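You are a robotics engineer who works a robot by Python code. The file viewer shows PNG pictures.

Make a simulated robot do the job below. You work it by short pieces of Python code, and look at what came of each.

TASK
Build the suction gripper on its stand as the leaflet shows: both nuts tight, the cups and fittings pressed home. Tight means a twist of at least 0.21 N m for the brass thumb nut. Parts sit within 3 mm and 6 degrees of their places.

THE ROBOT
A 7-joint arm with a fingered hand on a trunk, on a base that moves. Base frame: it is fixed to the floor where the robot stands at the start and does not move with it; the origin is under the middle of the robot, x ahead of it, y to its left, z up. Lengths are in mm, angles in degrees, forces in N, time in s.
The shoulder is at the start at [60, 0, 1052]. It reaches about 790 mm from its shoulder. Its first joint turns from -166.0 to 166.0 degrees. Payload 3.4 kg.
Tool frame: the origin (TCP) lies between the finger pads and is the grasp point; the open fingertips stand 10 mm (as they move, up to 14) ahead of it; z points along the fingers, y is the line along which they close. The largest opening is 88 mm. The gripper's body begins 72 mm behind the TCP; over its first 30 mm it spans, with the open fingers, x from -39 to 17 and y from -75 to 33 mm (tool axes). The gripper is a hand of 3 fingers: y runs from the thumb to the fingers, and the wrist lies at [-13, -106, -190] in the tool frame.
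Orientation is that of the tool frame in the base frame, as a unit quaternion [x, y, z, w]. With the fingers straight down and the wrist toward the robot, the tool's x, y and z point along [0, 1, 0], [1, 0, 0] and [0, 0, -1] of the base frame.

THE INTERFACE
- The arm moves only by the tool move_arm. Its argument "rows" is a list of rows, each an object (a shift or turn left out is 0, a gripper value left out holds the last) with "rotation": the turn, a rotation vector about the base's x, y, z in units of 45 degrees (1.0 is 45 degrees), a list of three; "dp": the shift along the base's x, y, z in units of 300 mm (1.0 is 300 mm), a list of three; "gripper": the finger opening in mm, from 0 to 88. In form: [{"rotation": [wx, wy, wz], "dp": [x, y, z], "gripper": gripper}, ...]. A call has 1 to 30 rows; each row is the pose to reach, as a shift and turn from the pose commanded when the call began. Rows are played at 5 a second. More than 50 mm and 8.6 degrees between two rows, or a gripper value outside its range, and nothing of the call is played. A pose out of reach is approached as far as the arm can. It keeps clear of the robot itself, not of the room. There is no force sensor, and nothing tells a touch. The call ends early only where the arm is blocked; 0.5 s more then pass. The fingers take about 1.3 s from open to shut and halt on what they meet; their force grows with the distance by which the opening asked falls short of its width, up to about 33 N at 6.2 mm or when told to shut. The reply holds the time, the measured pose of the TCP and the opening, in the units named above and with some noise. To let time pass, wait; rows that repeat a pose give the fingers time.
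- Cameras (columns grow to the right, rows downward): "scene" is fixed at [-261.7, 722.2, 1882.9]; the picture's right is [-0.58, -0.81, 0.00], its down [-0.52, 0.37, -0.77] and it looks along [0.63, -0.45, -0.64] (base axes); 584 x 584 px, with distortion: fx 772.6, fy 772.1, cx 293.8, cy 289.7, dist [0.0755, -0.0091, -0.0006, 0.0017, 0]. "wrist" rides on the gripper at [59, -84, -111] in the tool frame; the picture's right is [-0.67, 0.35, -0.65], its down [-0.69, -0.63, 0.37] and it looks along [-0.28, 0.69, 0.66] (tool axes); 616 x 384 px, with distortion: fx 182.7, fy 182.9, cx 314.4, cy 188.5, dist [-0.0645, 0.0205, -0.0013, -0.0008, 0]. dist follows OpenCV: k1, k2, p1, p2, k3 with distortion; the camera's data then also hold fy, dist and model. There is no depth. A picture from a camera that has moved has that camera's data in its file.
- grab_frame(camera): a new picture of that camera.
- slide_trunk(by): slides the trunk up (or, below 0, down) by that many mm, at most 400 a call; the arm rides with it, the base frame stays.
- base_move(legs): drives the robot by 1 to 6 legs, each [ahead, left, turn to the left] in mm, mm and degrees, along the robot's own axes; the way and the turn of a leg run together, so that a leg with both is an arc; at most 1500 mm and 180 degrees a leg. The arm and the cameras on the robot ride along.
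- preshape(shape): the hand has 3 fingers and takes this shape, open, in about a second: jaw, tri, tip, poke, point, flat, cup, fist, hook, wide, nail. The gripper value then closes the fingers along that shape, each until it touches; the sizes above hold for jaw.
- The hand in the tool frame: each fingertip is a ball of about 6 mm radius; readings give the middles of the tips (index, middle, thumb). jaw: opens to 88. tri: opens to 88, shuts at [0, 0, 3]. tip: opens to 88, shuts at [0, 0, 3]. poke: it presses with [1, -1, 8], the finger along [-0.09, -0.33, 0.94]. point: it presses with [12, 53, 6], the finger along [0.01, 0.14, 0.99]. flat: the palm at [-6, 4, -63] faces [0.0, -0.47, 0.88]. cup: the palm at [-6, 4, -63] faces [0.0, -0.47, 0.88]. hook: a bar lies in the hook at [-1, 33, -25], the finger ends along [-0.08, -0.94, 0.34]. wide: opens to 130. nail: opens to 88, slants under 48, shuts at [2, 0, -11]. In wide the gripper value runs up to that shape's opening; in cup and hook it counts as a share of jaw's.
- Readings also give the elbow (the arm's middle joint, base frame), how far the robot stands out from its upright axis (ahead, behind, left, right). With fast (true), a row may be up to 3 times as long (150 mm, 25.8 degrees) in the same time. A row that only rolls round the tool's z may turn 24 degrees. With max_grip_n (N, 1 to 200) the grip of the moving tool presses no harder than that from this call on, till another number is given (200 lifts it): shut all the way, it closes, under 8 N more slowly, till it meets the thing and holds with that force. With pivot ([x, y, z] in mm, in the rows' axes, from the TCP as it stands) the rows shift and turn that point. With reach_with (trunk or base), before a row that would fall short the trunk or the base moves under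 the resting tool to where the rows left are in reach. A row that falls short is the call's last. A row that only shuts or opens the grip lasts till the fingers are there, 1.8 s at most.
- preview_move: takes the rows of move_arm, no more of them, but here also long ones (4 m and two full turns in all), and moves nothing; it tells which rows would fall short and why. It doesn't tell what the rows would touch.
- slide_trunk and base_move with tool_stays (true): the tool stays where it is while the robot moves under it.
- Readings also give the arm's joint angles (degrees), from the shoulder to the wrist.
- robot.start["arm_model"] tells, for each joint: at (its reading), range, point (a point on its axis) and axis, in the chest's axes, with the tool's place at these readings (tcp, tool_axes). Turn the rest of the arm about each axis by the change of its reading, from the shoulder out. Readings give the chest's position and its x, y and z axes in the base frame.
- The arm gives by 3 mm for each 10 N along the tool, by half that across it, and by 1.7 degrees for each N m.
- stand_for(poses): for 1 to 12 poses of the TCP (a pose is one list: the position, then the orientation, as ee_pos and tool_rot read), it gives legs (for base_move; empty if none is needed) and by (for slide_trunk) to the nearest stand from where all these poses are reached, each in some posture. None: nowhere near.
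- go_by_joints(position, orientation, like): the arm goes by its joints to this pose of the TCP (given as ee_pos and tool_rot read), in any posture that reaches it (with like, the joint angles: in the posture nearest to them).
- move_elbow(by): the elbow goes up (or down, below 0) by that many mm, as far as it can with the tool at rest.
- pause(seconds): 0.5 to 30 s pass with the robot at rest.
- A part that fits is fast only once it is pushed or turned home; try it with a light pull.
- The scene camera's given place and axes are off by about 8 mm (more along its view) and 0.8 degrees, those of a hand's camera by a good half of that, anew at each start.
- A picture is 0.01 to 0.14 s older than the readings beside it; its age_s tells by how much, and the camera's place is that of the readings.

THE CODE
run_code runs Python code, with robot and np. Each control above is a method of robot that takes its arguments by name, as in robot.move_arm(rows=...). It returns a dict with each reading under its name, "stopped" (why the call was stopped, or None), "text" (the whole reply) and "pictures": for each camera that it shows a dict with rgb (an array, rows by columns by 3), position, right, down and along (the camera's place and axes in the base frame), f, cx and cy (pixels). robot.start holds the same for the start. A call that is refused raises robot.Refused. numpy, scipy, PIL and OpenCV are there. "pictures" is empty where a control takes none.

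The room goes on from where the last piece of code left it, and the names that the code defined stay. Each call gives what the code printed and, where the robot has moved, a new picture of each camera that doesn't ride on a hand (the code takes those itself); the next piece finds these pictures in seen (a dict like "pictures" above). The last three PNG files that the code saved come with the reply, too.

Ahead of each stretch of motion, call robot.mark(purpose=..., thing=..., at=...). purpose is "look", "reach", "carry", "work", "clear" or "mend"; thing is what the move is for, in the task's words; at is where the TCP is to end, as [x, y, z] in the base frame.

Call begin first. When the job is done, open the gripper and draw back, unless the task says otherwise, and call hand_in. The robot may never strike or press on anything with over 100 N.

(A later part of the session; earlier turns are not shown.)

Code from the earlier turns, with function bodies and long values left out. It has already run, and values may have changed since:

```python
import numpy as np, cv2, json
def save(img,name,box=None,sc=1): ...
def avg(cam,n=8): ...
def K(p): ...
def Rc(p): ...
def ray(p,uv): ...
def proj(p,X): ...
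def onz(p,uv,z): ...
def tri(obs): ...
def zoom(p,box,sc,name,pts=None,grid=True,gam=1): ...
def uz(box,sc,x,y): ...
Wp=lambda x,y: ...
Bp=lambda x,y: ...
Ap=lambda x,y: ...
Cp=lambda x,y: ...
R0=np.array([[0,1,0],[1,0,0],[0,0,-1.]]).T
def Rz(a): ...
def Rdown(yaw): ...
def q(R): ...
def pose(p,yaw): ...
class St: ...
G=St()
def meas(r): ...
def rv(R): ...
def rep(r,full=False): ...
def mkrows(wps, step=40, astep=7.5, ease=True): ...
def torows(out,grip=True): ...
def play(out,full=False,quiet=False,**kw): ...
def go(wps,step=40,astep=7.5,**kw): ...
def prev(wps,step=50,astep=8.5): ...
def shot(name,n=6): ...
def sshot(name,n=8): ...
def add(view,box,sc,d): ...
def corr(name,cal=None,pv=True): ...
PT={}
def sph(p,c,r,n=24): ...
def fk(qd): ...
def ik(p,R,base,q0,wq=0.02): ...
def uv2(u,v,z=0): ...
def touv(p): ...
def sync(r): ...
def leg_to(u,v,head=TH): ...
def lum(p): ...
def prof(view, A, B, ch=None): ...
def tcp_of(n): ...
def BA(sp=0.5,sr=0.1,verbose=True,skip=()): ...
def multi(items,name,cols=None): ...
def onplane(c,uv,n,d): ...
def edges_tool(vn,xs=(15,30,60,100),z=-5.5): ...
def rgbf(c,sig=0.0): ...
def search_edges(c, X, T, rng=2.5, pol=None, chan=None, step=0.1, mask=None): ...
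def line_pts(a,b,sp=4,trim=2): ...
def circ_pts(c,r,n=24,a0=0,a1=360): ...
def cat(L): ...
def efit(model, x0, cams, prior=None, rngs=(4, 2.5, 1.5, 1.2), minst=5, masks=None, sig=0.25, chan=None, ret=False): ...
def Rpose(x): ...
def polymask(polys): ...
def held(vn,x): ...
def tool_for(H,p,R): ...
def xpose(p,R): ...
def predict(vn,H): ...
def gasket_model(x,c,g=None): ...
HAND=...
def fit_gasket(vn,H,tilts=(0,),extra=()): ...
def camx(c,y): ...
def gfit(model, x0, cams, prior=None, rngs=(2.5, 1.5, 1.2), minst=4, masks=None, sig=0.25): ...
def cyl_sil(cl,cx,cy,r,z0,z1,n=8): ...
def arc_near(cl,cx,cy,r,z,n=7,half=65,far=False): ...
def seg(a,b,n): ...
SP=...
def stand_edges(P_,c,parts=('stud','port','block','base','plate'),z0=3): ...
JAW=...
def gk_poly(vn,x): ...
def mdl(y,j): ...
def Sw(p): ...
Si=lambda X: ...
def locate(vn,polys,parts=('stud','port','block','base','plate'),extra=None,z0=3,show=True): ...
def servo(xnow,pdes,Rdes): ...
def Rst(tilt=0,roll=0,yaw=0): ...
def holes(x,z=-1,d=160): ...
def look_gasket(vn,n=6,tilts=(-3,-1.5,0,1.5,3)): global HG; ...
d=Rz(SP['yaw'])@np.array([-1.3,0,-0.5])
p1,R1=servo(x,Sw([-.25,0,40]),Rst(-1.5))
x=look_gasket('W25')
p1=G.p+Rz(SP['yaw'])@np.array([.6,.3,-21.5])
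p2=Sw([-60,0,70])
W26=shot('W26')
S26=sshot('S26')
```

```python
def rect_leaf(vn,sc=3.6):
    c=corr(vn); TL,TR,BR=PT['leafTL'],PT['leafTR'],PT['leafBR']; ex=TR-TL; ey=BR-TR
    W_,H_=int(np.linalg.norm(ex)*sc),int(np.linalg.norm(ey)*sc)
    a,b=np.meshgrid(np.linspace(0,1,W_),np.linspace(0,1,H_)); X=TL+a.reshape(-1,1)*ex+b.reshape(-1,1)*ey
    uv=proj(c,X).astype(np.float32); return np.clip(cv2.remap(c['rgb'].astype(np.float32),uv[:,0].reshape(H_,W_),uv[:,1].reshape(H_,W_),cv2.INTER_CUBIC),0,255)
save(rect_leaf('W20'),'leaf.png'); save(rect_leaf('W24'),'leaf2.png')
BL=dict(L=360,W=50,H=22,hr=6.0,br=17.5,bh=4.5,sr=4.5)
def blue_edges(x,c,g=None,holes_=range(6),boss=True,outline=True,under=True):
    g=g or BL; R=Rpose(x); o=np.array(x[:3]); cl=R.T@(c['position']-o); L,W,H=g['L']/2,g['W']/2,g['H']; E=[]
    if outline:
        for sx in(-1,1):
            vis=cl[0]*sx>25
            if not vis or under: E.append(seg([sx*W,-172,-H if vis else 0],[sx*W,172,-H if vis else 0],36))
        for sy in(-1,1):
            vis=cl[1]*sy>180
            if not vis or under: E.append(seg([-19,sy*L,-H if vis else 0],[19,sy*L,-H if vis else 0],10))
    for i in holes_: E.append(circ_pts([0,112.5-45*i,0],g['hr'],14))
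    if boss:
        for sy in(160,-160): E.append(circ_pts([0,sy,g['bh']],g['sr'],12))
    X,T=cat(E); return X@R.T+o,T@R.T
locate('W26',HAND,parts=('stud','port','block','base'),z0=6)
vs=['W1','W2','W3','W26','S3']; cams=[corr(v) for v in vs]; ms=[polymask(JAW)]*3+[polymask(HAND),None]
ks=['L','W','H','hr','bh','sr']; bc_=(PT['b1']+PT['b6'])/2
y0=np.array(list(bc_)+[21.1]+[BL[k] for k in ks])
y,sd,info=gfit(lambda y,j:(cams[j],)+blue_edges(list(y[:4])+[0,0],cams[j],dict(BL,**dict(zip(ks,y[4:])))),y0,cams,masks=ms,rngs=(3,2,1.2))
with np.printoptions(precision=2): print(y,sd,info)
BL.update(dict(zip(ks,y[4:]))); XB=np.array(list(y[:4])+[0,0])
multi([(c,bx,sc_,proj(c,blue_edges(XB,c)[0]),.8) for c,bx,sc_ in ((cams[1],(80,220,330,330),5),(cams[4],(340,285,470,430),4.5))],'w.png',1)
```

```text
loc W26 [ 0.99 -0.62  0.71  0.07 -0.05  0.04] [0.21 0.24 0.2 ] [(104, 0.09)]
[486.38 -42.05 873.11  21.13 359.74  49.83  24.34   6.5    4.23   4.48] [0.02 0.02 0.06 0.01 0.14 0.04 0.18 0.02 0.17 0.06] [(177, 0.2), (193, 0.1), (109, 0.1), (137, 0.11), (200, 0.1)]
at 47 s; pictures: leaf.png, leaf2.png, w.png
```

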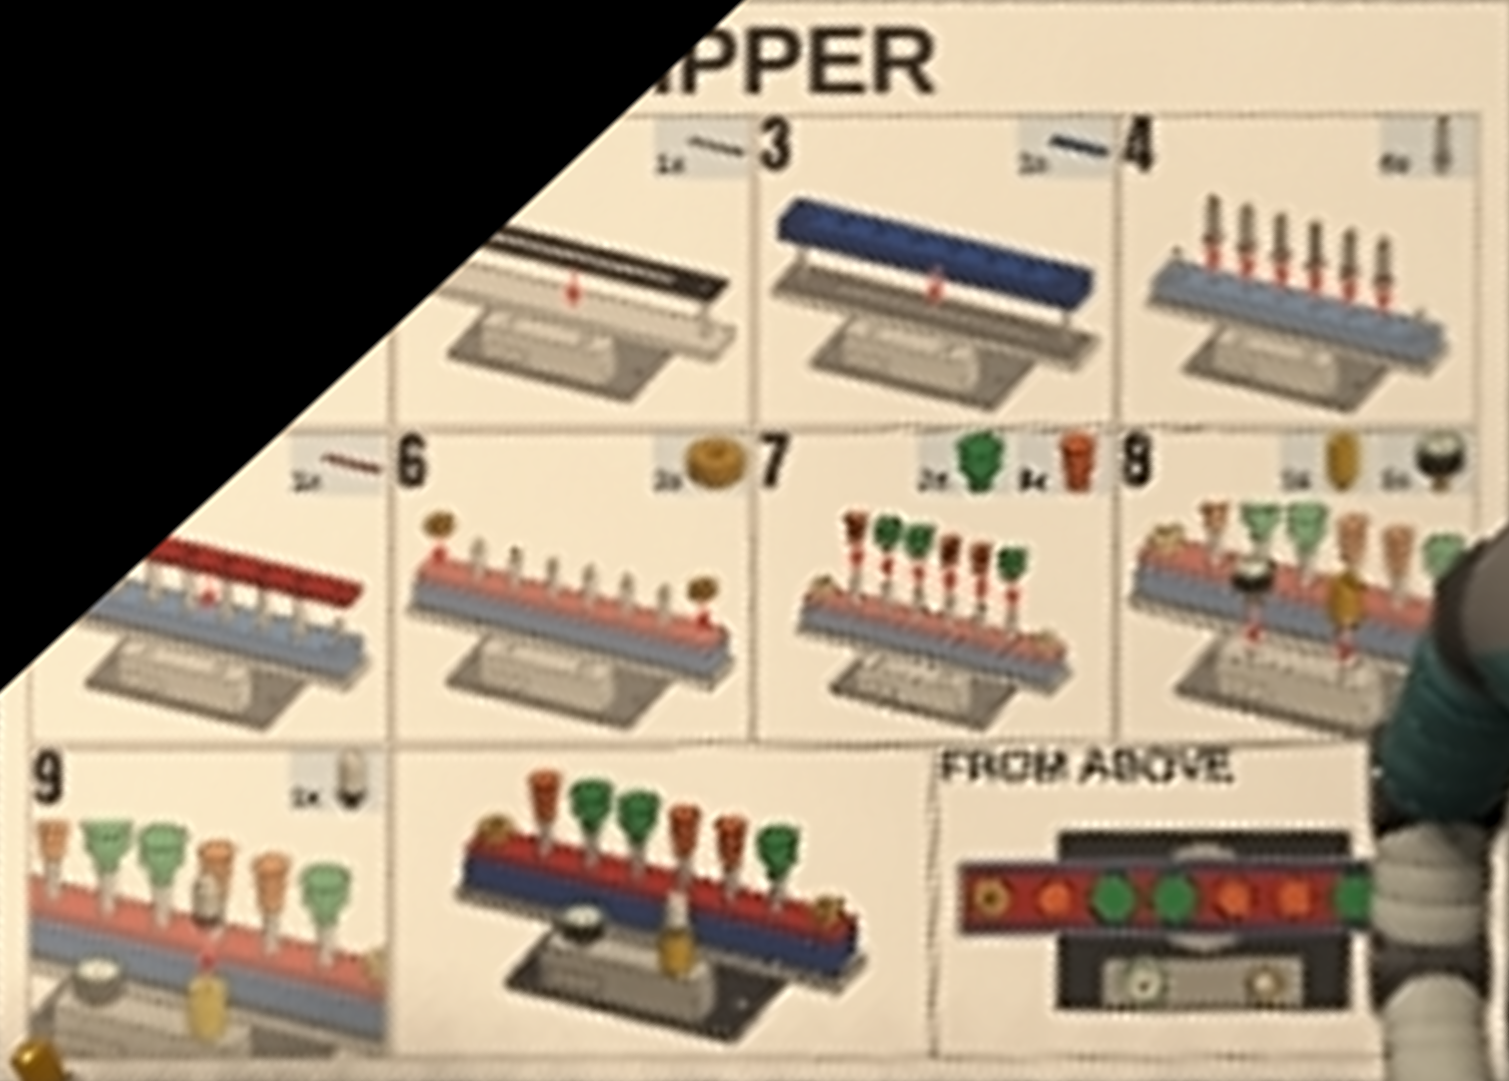

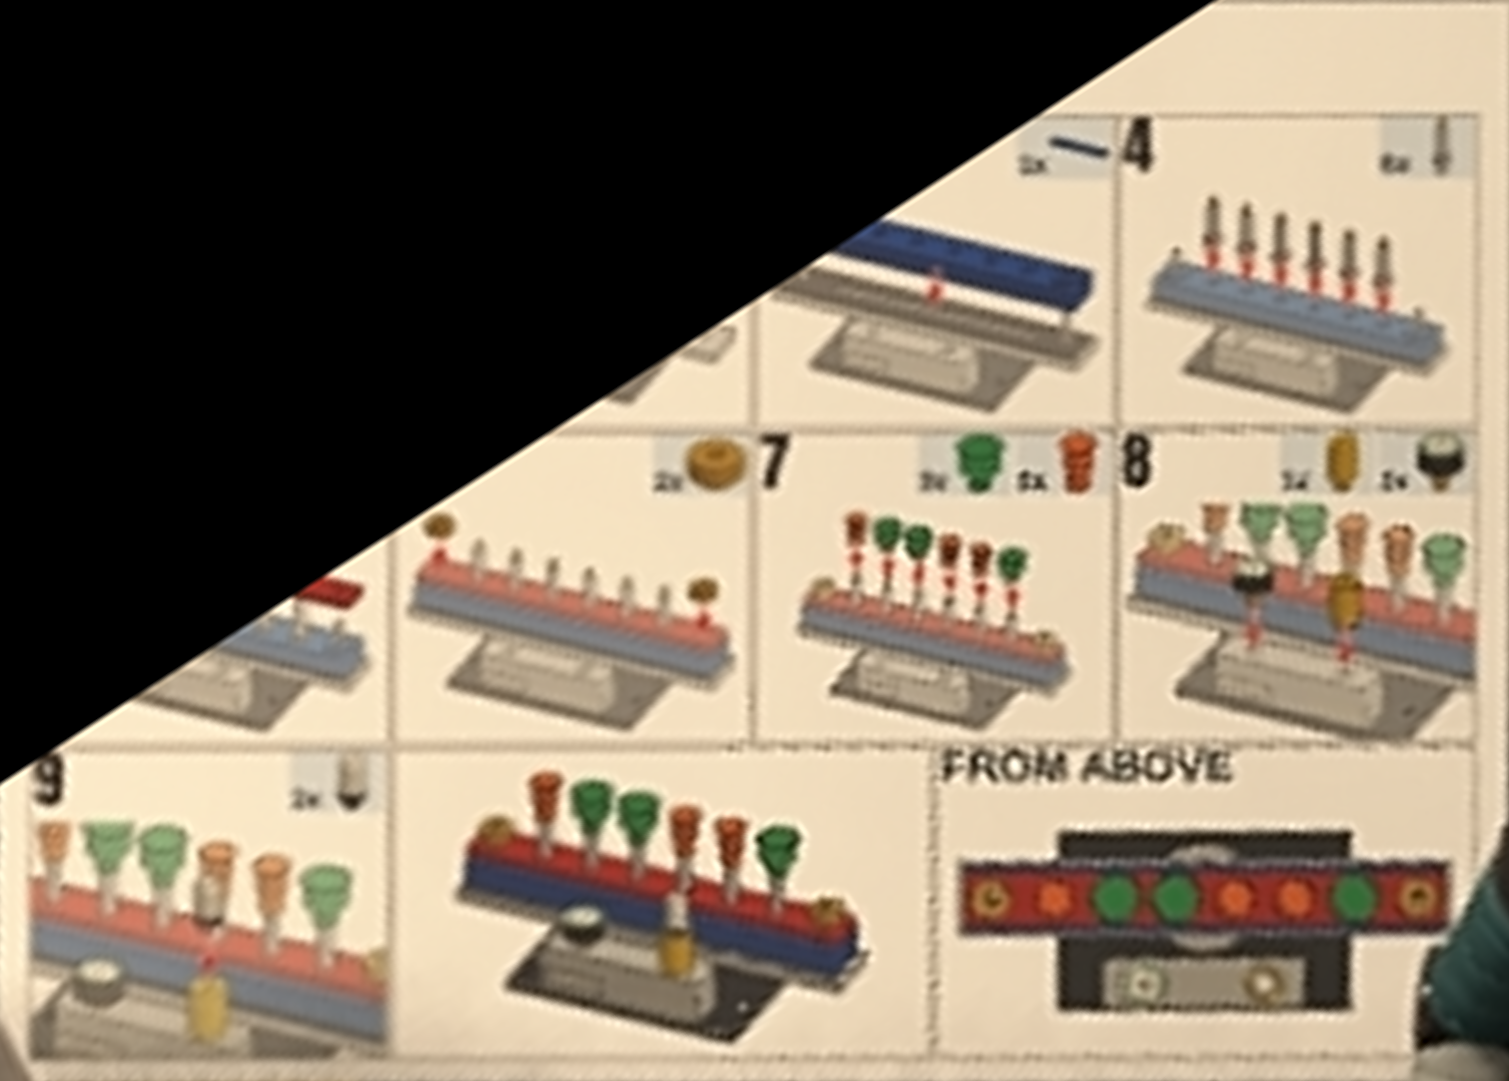

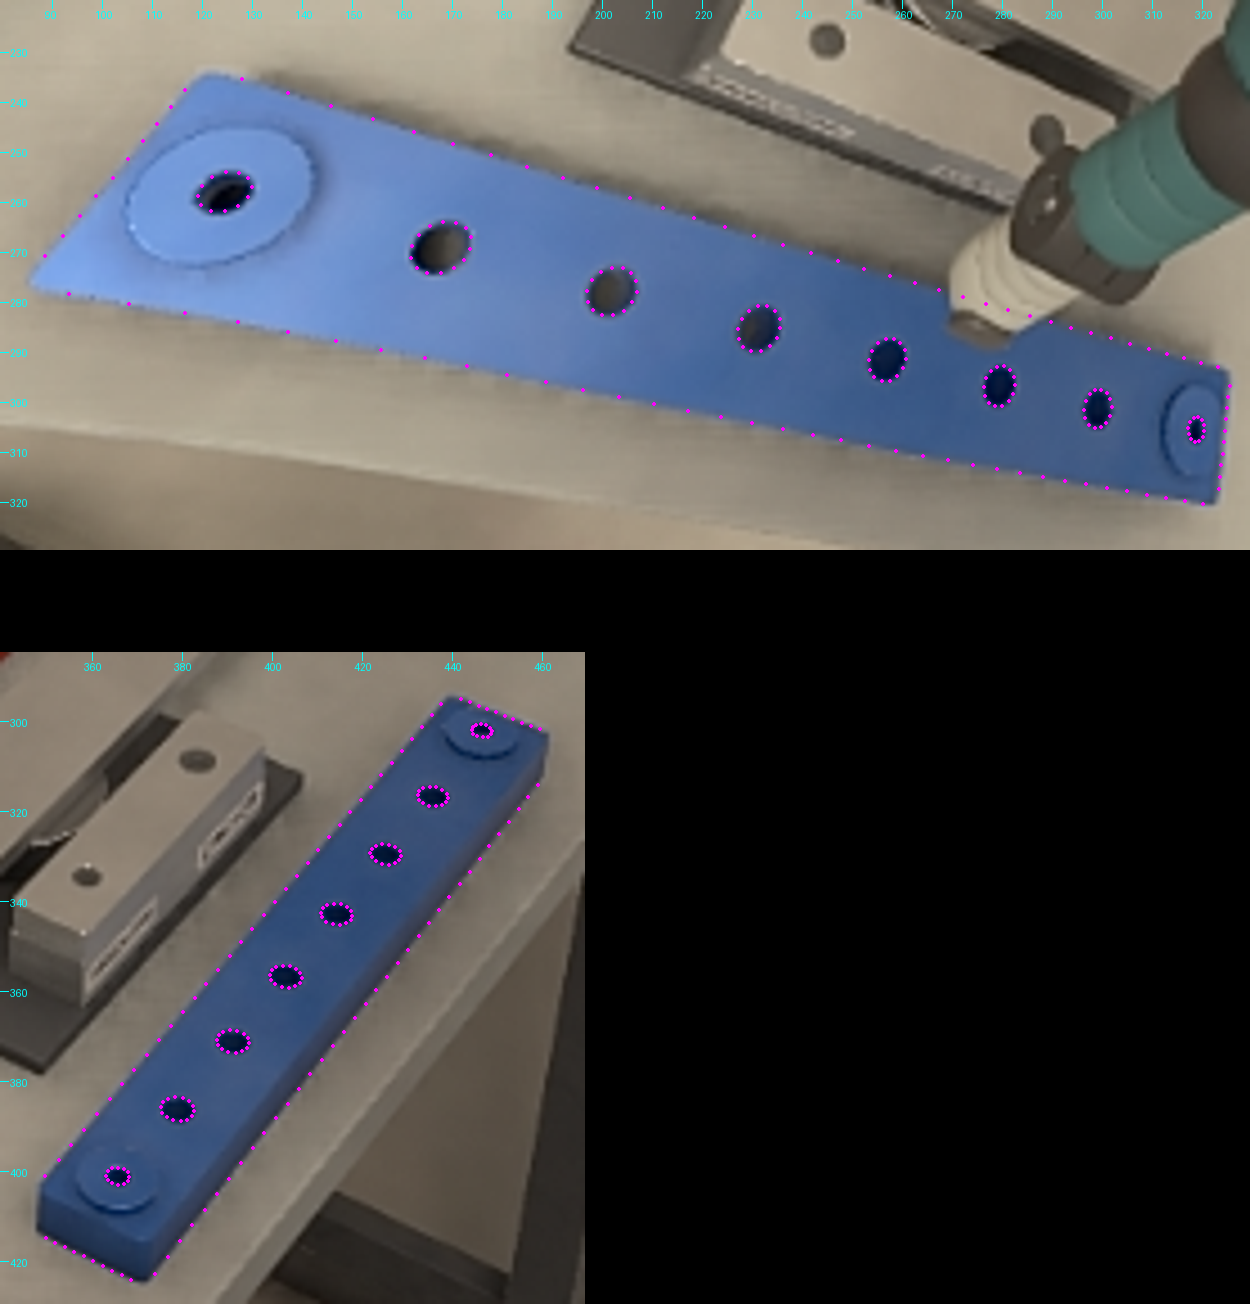

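```python
Rb=Rdown(XB[3]); pb=np.array([XB[0],XB[1],862.5])-np.array([1.2,-.3,0])
robot.mark(purpose='reach',thing='blue manifold bar',at=pb.tolist())
prev([(pb+[0,0,75],Rb,68),(pb,Rb,68)])
r=robot.preshape(shape='jaw'); G.last=r; G.g=88; print(r['width'],r['fingertips'])
r=go([(pb+[10,4,75],Rb,70),(pb+[0,0,35],Rb,68),(pb+[0,0,35],Rb,68)],step=[28,20,5],full=True,max_grip_n=200)
W27=shot('W27')
JAW2=[[(268,268),(290,240),(322,222),(335,200),(315,195),(313,170),(345,150),(380,140),(616,130),(616,384),(490,384),(462,345),(443,295),(415,265),(397,238),(352,268),(310,286),(275,292)]]
locate('W27',JAW2,parts=('stud','port','block','base'),z0=6,extra=lambda c:blue_edges(XB,c))
print(tcp_of('W27')[0]-G.p, rv(tcp_of('W27')[1]@G.R.T))
c=corr('W27'); zoom(c,(0,0,616,384),2.5,'w.png',proj(c,blue_edges(XB,c)[0]),gam=.8)
```

```text
every row is in reach
fingertips at the last pose, as now bent (base frame): [[519.0, -28.0, 866.0], [486.0, -49.0, 902.0], [451.0, -54.0, 867.0]]
81.0 [[4.2, 48.5, 2.1], [-9.4, 46.3, 4.1], [1.0, -49.6, 1.9]]
t 50.5 pos [484.8 -41.5 897.1] err [-0.4  0.2 -0.4] rerr [-0.03, 0.16, -0.2] w 71.3 stop None
  J [2.6, 18.5, -39.8, 140.9, 101.4, 34.4, -132.6] elb [257.8, 16.0, 1348.2] base [94.2, -17.8, 20.0] chest [94.5, -15.3, 1111.6] tips [[5.3, 40.8, 4.6], [-9.6, 38.6, 3.2], [1.0, -39.1, 2.6]]
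loc W27 [ 0.73 -2.   -1.24  0.04  0.11  0.04] [0.12 0.11 0.1 ] [(226, 0.1)]
[-0.2 -0.4 -0.5] [ 0.   0.2 -0.1]
at 50 s; pictures: scene, w.png
```

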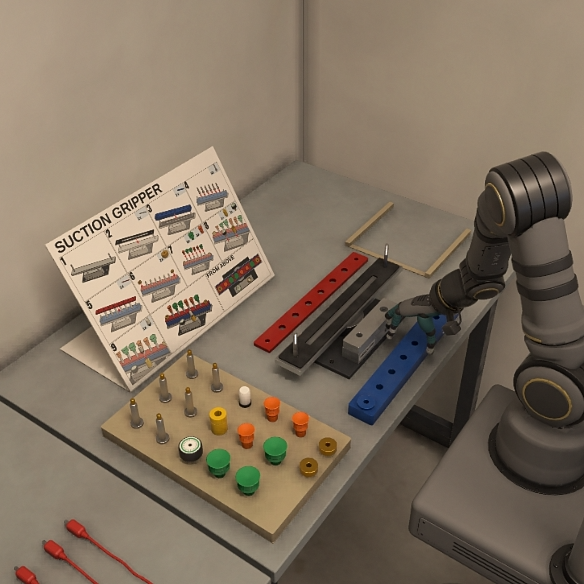

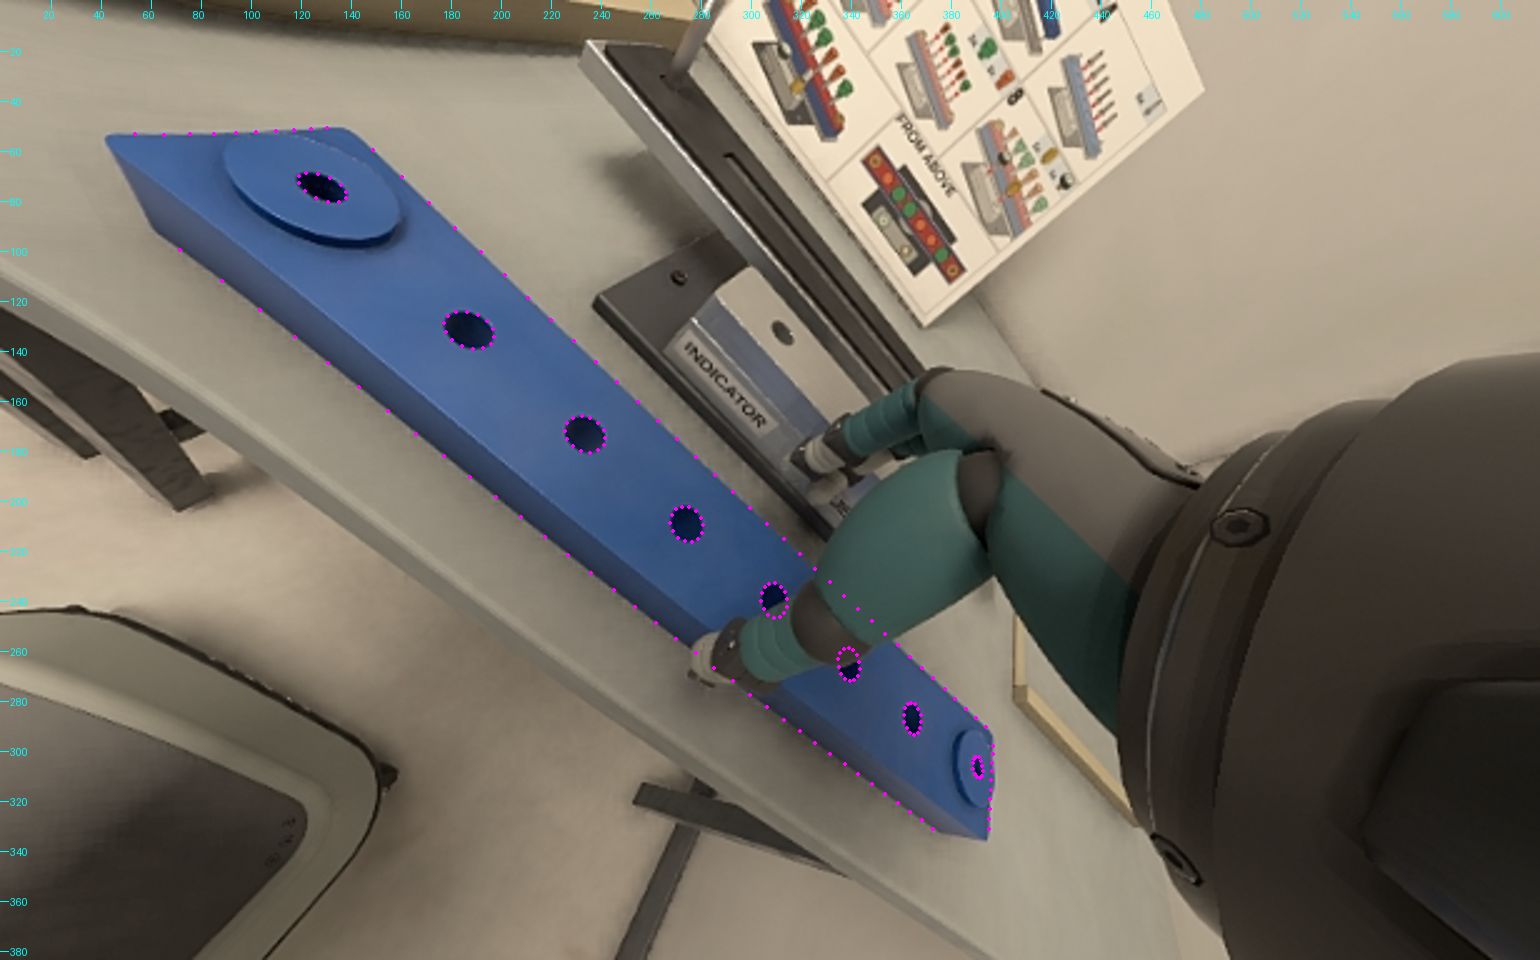

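```python
pb=np.array([XB[0]+.1,XB[1]+.3,864])
r=go([(pb+[0,0,8],Rb,68),(pb,Rb,68),(pb,Rb,68)],step=[13,8,5])
r=play([(pb,Rb,0)],full=True)
r=play([(pb,Rb,0)]*2,full=True)
robot.mark(purpose='carry',thing='blue manifold bar',at=Sw([0,0,17]).tolist())
r=go([(pb+[0,0,6],Rb,0),(pb+[0,0,40],Rb,0)],step=[6,14],full=True)
W28=shot('W28')
def fit_part(vn,edges,H,polys,tilts=(0,),rngs=(5,3,2,1.2),x0=None):
    best=None; c=corr(vn)
    for d in tilts:
        xx=predict(vn,H) if x0 is None else np.array(x0,float); xx[5]+=d
        x,sd,info=gfit(lambda y,j:(c,)+edges(y,c),xx,[c],masks=[polymask(polys)],rngs=rngs,prior=lambda y:(y-xx)/np.array([5,5,5,3,3,5]))
        sc=info[0][0]/(1+5*(info[0][1] if info[0][1] is not None else 9))
        if best is None or sc>best[0]: best=(sc,x,sd,info,gfit.ok)
    _,x,sd,info,gfit.ok=best; H2=held(vn,x)
    with np.printoptions(precision=2): print('part',x,sd,info,H2[0],rv(R0@H2[1]))
    return x,H2
HB=(Rb.T@(XB[:3]-pb),Rb.T@Rpose(XB))
x,HB=fit_part('W28',blue_edges,HB,JAW2,tilts=(-2,0,2))
c=corr('W28'); zoom(c,(0,0,616,384),2.5,'w.png',proj(c,blue_edges(x,c)[0][gfit.ok[0]]),gam=.8)
```

```text
t 51.6 pos [486.9 -41.1 862.7] err [ 0.4  0.6 -1.3] rerr [-0.03, 0.16, -0.2] w 68.0 stop None
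t 53.2 pos [485.5 -41.2 863.1] err [-1.   0.5 -0.9] rerr [-0.03, 0.16, -0.2] w 40.6 stop None
  J [4.5, 28.3, -37.1, 139.4, 112.7, 39.8, -141.3] elb [297.3, 24.8, 1326.7] base [94.2, -17.8, 20.0] chest [94.5, -15.1, 1111.6] tips [[3.8, 26.1, 3.4], [-10.1, 27.4, 3.6], [0.1, -29.8, 3.0]]
t 53.7 pos [487.8 -42.4 864. ] err [ 1.3 -0.7  0. ] rerr [-0.03, 0.16, -0.51] w 34.8 stop None
  J [4.4, 28.2, -37.1, 139.3, 112.9, 39.5, -141.1] elb [297.3, 24.8, 1326.7] base [94.3, -17.8, 20.0] chest [94.7, -15.5, 1111.6] tips [[7.9, 26.6, 3.2], [-8.7, 25.3, 3.3], [0.6, -29.4, 2.8]]
t 55.6 pos [487.1 -39.5 904.4] err [0.6 2.2 0.4] rerr [-0.03, 0.16, -0.2] w 33.3 stop None
  J [2.3, 16.9, -39.8, 140.6, 98.9, 33.2, -130.0] elb [253.0, 14.9, 1350.8] base [94.2, -17.8, 20.0] chest [95.2, -14.7, 1111.4] tips [[5.0, 25.3, 2.4], [-9.2, 26.2, 3.5], [3.6, -29.7, 3.2]]
part [487.26 -38.35 912.65  19.24  -0.64  -0.07] [0.04 0.05 0.04 0.02 0.13 0.02] [(154, 0.11)] [ 1.47 -0.88 -9.  ] [-0.14 -0.69 -1.75]
at 56 s; pictures: scene, w.png
```

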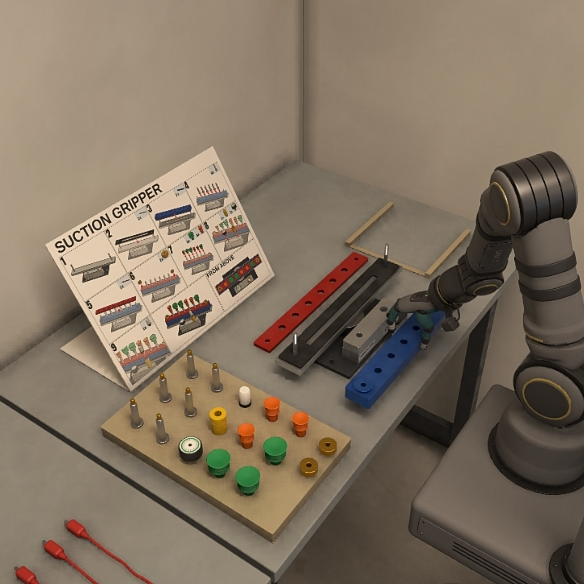

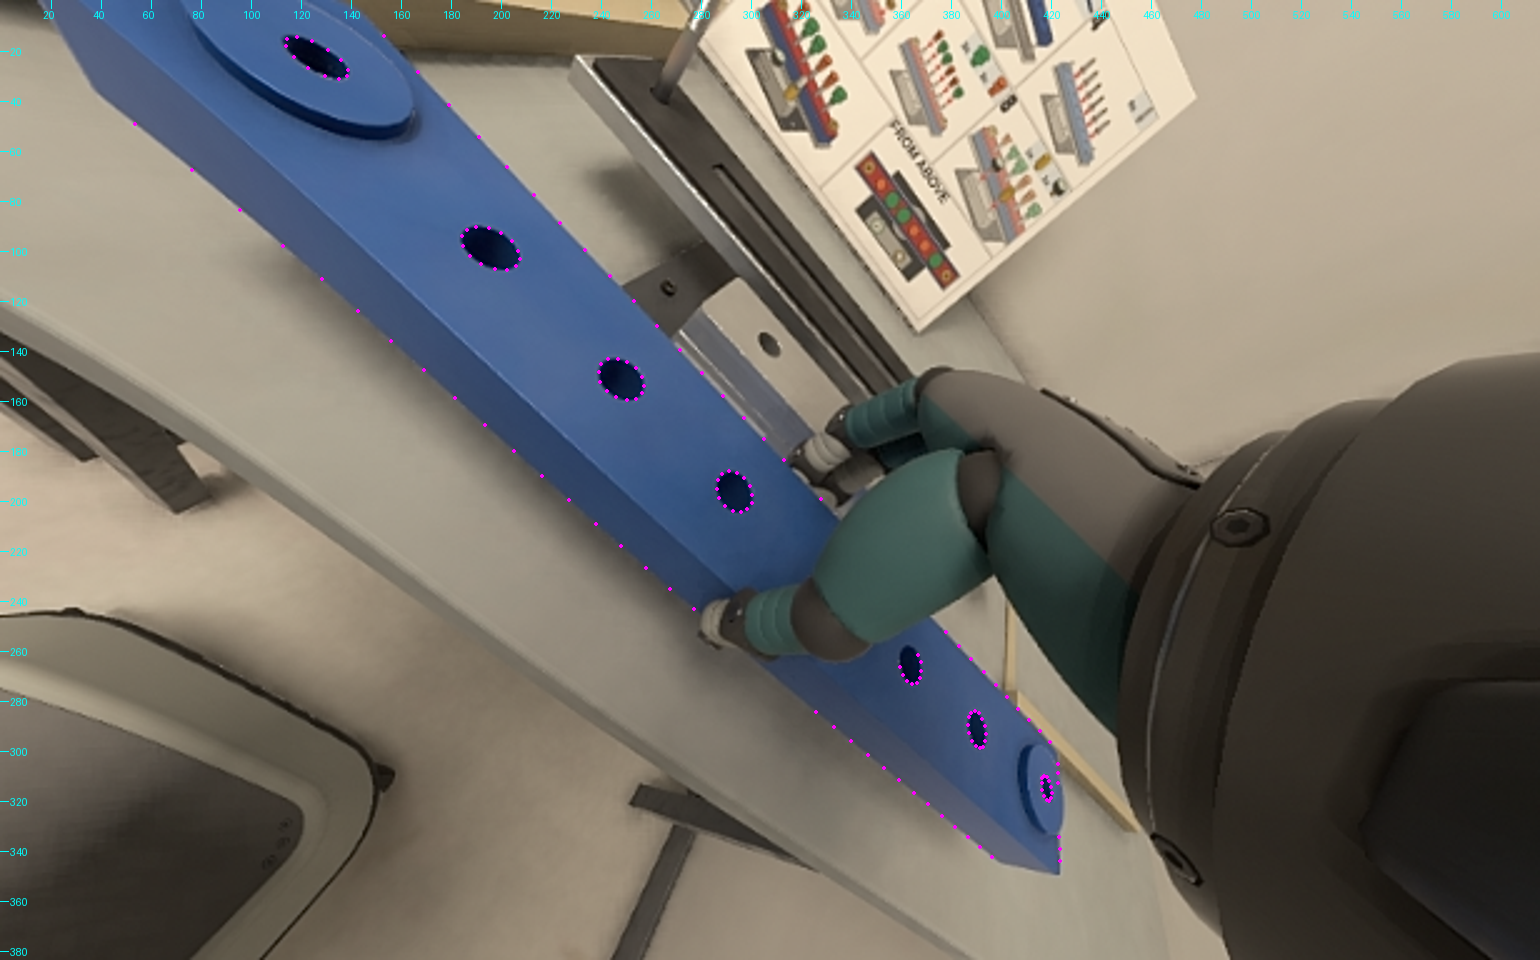

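```python
def bar_poly(vn,x,W=26,H=25,L=182,top=5):
    R=Rpose(x); c=corr(vn); P_=[]
    for z in(top*0,-H):
        X=cat([seg([-W,-L,z],[-W,L,z],14),seg([W,L,z],[W,-L,z],14)])[0]; P_.append(np.clip(proj(c,X@R.T+x[:3]),-300,900))
    X=cat([seg([-W,-L,-H],[-W,L,-H],14),seg([-W,L,0],[-W,-L,0],14)])[0]; P_.append(np.clip(proj(c,X@R.T+x[:3]),-300,900))
    return P_
pt,Rt=tool_for(HB,Sw([0,0,89]),Rst(0))
p=G.p.copy()
r=go([(p+[8,3,55],None,0),(pt+[-45,-16,10],Rt,0),(pt+[0,0,6],Rt,0),(pt,Rt,0),(pt,Rt,0)],step=[20,22,16,6,5],astep=1,full=True)
def look_blue(vn):
    global HB
    shot(vn); x,H=fit_part(vn,blue_edges,HB,JAW2); locate(vn,JAW2+bar_poly(vn,x),z0=6); ok=gfit.ok[0]; x,HB=fit_part(vn,blue_edges,H,JAW2,rngs=(2,1.2))
    with np.printoptions(precision=2): print('holes(bottom)',holes(x,-24),'tcp-cmd',tcp_of(vn)[0]-G.p)
    c=corr(vn); zoom(c,(0,0,616,384),2.5,'w.png',np.vstack([proj(c,blue_edges(x,c)[0][gfit.ok[0]]),proj(c,stand_edges(SP,c,z0=6)[0][ok])]),gam=.7)
    return x
x=look_blue('W29')
```

```text
t 59.2 pos [627.8   8.1 981. ] err [1.7 1.5 0. ] rerr [0.32, 0.0, -0.03] w 32.7 stop None
  J [-5.8, 26.2, -38.7, 108.3, 68.0, 34.7, -80.2] elb [284.0, 46.0, 1335.0] base [94.2, -17.8, 20.0] chest [94.9, -15.4, 1113.8] tips [[5.0, 25.3, 2.4], [-9.2, 26.2, 3.5], [-0.7, -29.6, 2.3]]
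part [626.24   7.46 988.86  22.51   0.18  -0.23] [0.04 0.05 0.04 0.02 0.13 0.02] [(154, 0.12)] [ 0.22 -0.74 -8.38] [-0.6  -0.4   0.56]
loc W29 [ 1.34 -0.45 -0.81  0.03 -0.01 -0.08] [0.23 0.2  0.11] [(133, 0.1)]
part [627.58   6.94 988.05  22.44   0.15  -0.2 ] [0.04 0.05 0.04 0.02 0.13 0.02] [(153, 0.11)] [ 0.22 -0.74 -8.38] [-0.6  -0.4   0.56]
holes(bottom) [[  -4.44  158.11   62.48]
 [   8.96 -161.6    63.61]] tcp-cmd [ 2.16  0.39 -1.33]
at 59 s; pictures: scene, w.png
```

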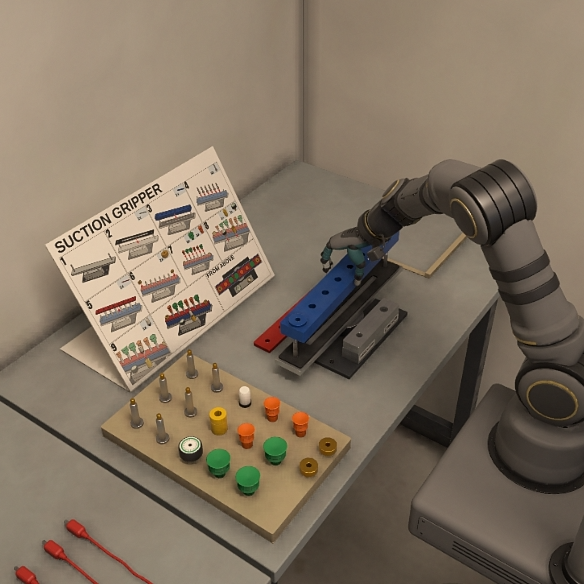

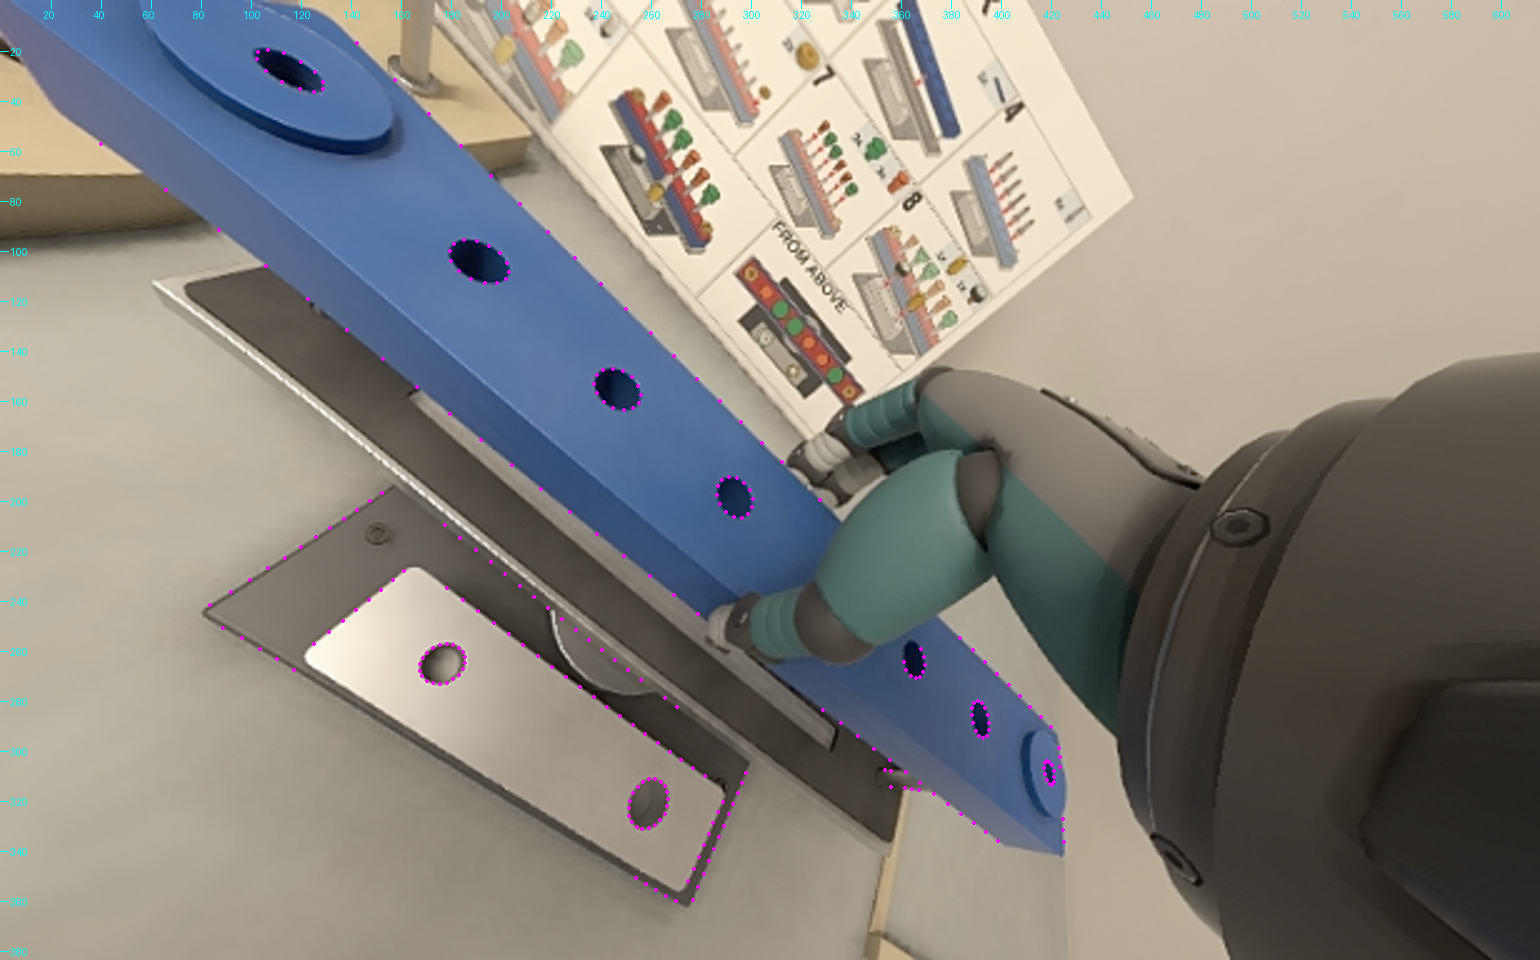

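```python
pt,Rt=servo(x,Sw([-.1,0,87]),Rst(0))
r=go([(pt,Rt,0),(pt,Rt,0),(pt,Rt,0)],step=2,astep=1.2,full=True)
x=look_blue('W30')
```

```text
t 60.3 pos [623.8   6.6 981.1] err [ 0.6 -0.9  0.1] rerr [-0.13, 0.2, -0.17] w 32.7 stop None
  J [-7.2, 25.1, -39.4, 109.9, 67.5, 32.3, -77.7] elb [279.7, 46.5, 1340.1] base [94.2, -17.8, 20.0] chest [94.9, -15.4, 1113.8] tips [[5.9, 25.0, 2.5], [-9.2, 26.2, 3.5], [-0.7, -29.6, 2.3]]
part [624.18   8.79 987.77  20.16   0.13  -0.46] [0.04 0.05 0.04 0.02 0.13 0.02] [(152, 0.1)] [ 0.13 -0.74 -8.34] [-0.76 -0.45  0.8 ]
loc W30 [ 0.09 -1.79  0.52  0.05  0.01 -0.13] [0.23 0.2  0.11] [(128, 0.1)]
part [624.2    6.86 988.26  20.03   0.12  -0.41] [0.04 0.05 0.04 0.02 0.13 0.02] [(152, 0.1)] [ 0.13 -0.74 -8.34] [-0.75 -0.45  0.8 ]
holes(bottom) [[  -0.91  159.25   62.12]
 [  -0.95 -160.74   64.4 ]] tcp-cmd [ 1.6  -0.46 -1.04]
at 60 s; pictures: scene, w.png
```

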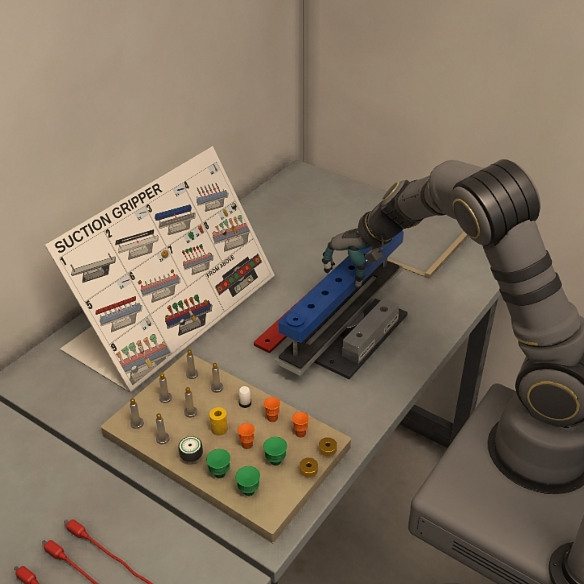

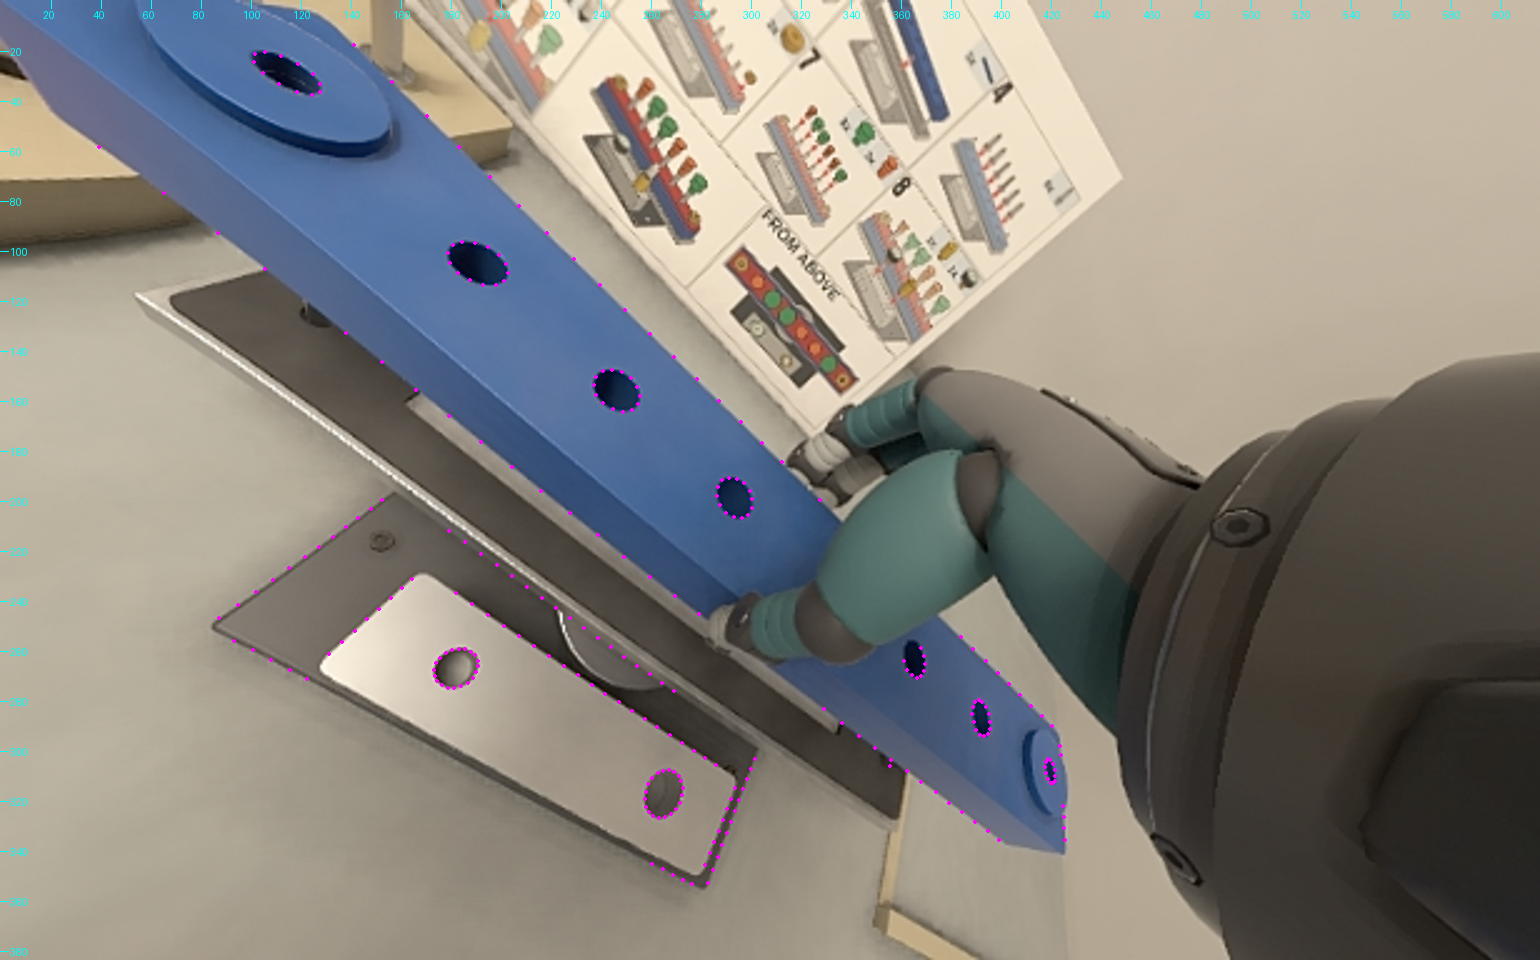

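```python
p1,R1=servo(x,Sw([-.3,-.3,85]),Rst(-.1))
r=go([(p1,R1,0),(p1+[0,0,-8],R1,0),(p1+[0,0,-8],R1,0)],step=2.7,astep=1.2,full=True)
x=look_blue('W31')
```

```text
t 61.5 pos [623.4   8.6 970.8] err [-0.3  0.6  0.1] rerr [-0.46, 0.21, -0.18] w 32.9 stop None
  J [-6.1, 26.2, -37.9, 110.3, 70.0, 31.5, -80.2] elb [283.4, 48.6, 1335.3] base [94.2, -17.8, 20.0] chest [95.0, -15.4, 1113.8] tips [[5.9, 25.0, 2.5], [-9.2, 26.2, 3.5], [-0.7, -29.6, 2.3]]
part [624.06   8.42 977.09  20.18   0.19  -0.4 ] [0.04 0.05 0.04 0.02 0.13 0.02] [(154, 0.11)] [ 0.19 -0.77 -8.34] [-0.65 -0.42  0.78]
loc W31 [ 0.14 -0.22  1.29  0.09  0.02 -0.11] [0.22 0.18 0.11] [(124, 0.09)]
part [624.11   8.18 978.31  20.07   0.18  -0.31] [0.04 0.05 0.04 0.02 0.13 0.02] [(154, 0.11)] [ 0.19 -0.77 -8.34] [-0.65 -0.41  0.78]
holes(bottom) [[  -0.67  160.56   52.43]
 [  -0.51 -159.44   54.17]] tcp-cmd [ 1.1   0.3  -0.74]
at 61 s; pictures: scene, w.png
```

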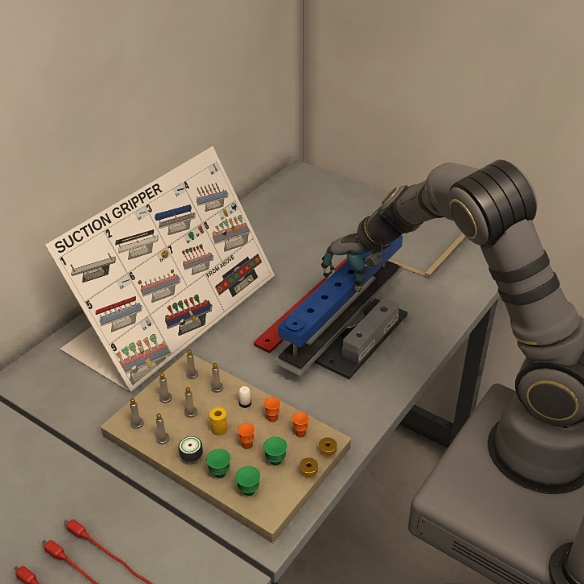

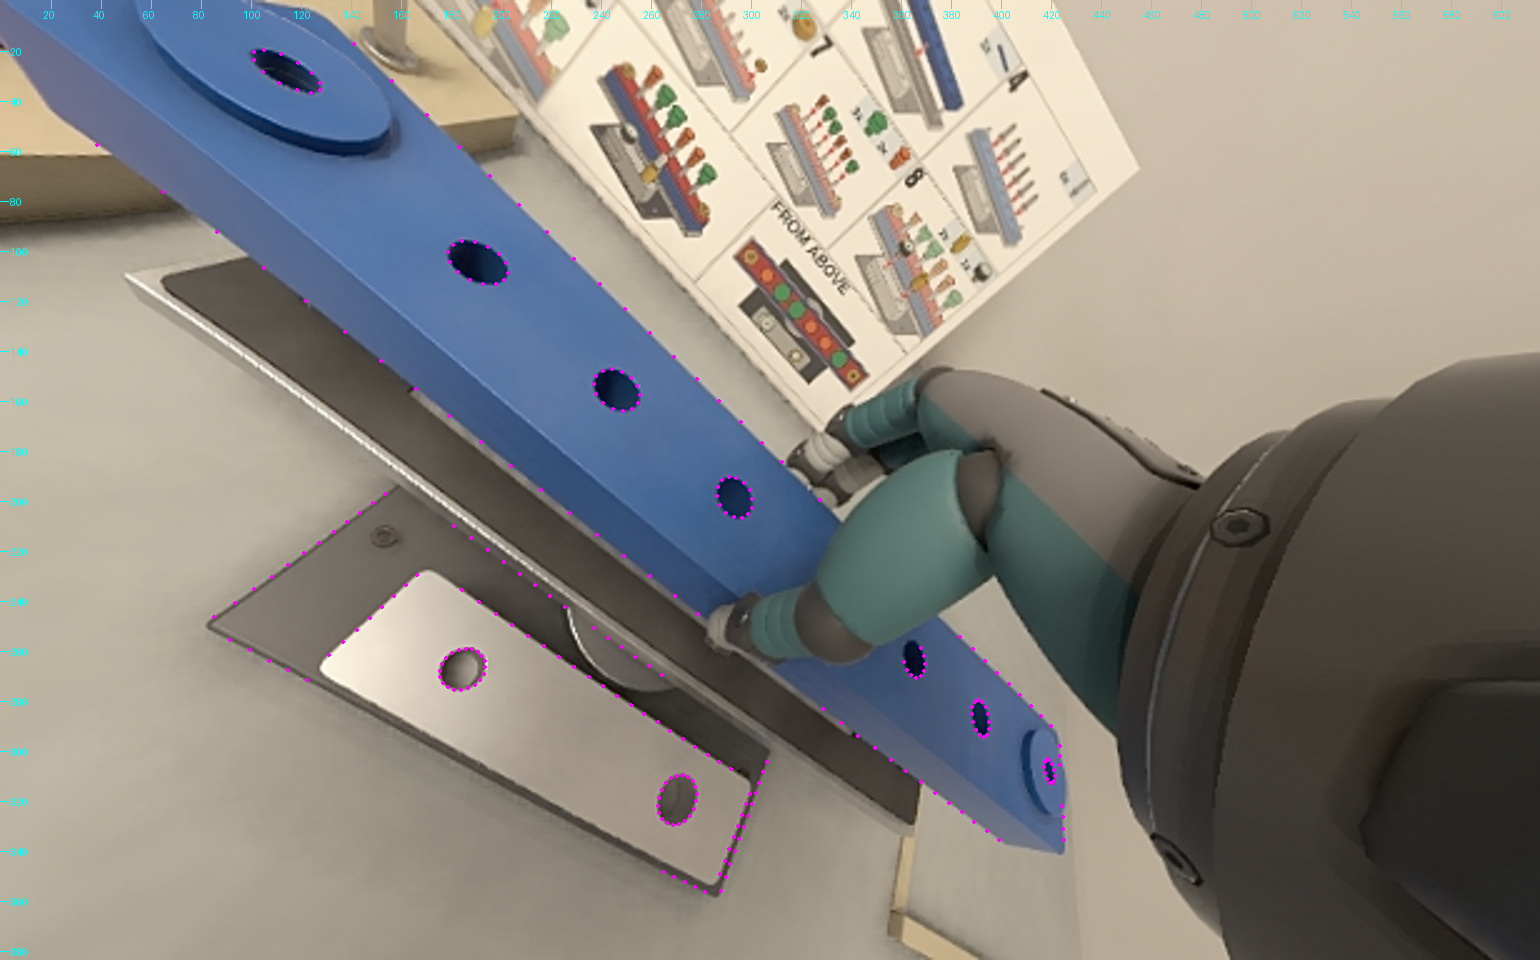

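```python
p1,R1=servo(x,Sw([-.3,0,77.3]),Rst(-.1))
r=go([(p1+[0,0,-46],R1,0),(p1+[0,0,-51.5],R1,0),(p1+[0,0,-51.5],R1,0)],step=[6,3,3],astep=1.2,full=True)
x=look_blue('W32')
```

```text
t 63.7 pos [624.5   7.4 920.7] err [ 0.4 -0.   1.5] rerr [-0.34, 0.04, 0.0] w 33.2 stop None
  J [0.3, 32.4, -30.7, 111.0, 84.6, 28.9, -95.1] elb [311.4, 45.0, 1318.9] base [94.2, -17.8, 20.0] chest [94.6, -15.5, 1113.9] tips [[5.9, 25.0, 2.5], [-8.3, 25.5, 4.2], [0.6, -30.0, 3.2]]
part [624.35   7.63 927.98  19.82  -0.26  -0.1 ] [0.05 0.05 0.05 0.02 0.14 0.02] [(143, 0.17)] [ 1.1  -0.98 -8.23] [-0.7  -0.49  0.49]
loc W32 [0.41 0.84 0.27 0.01 0.06 0.01] [0.14 0.12 0.07] [(119, 0.11)]
part [624.66   8.5  928.15  19.84  -0.22  -0.08] [0.05 0.05 0.05 0.02 0.14 0.02] [(143, 0.17)] [ 1.1  -0.98 -8.23] [-0.7  -0.5   0.49]
holes(bottom) [[   0.77  160.77    2.92]
 [  -0.36 -159.22    3.36]] tcp-cmd [1.73 0.44 0.7 ]
at 64 s; pictures: scene, w.png
```

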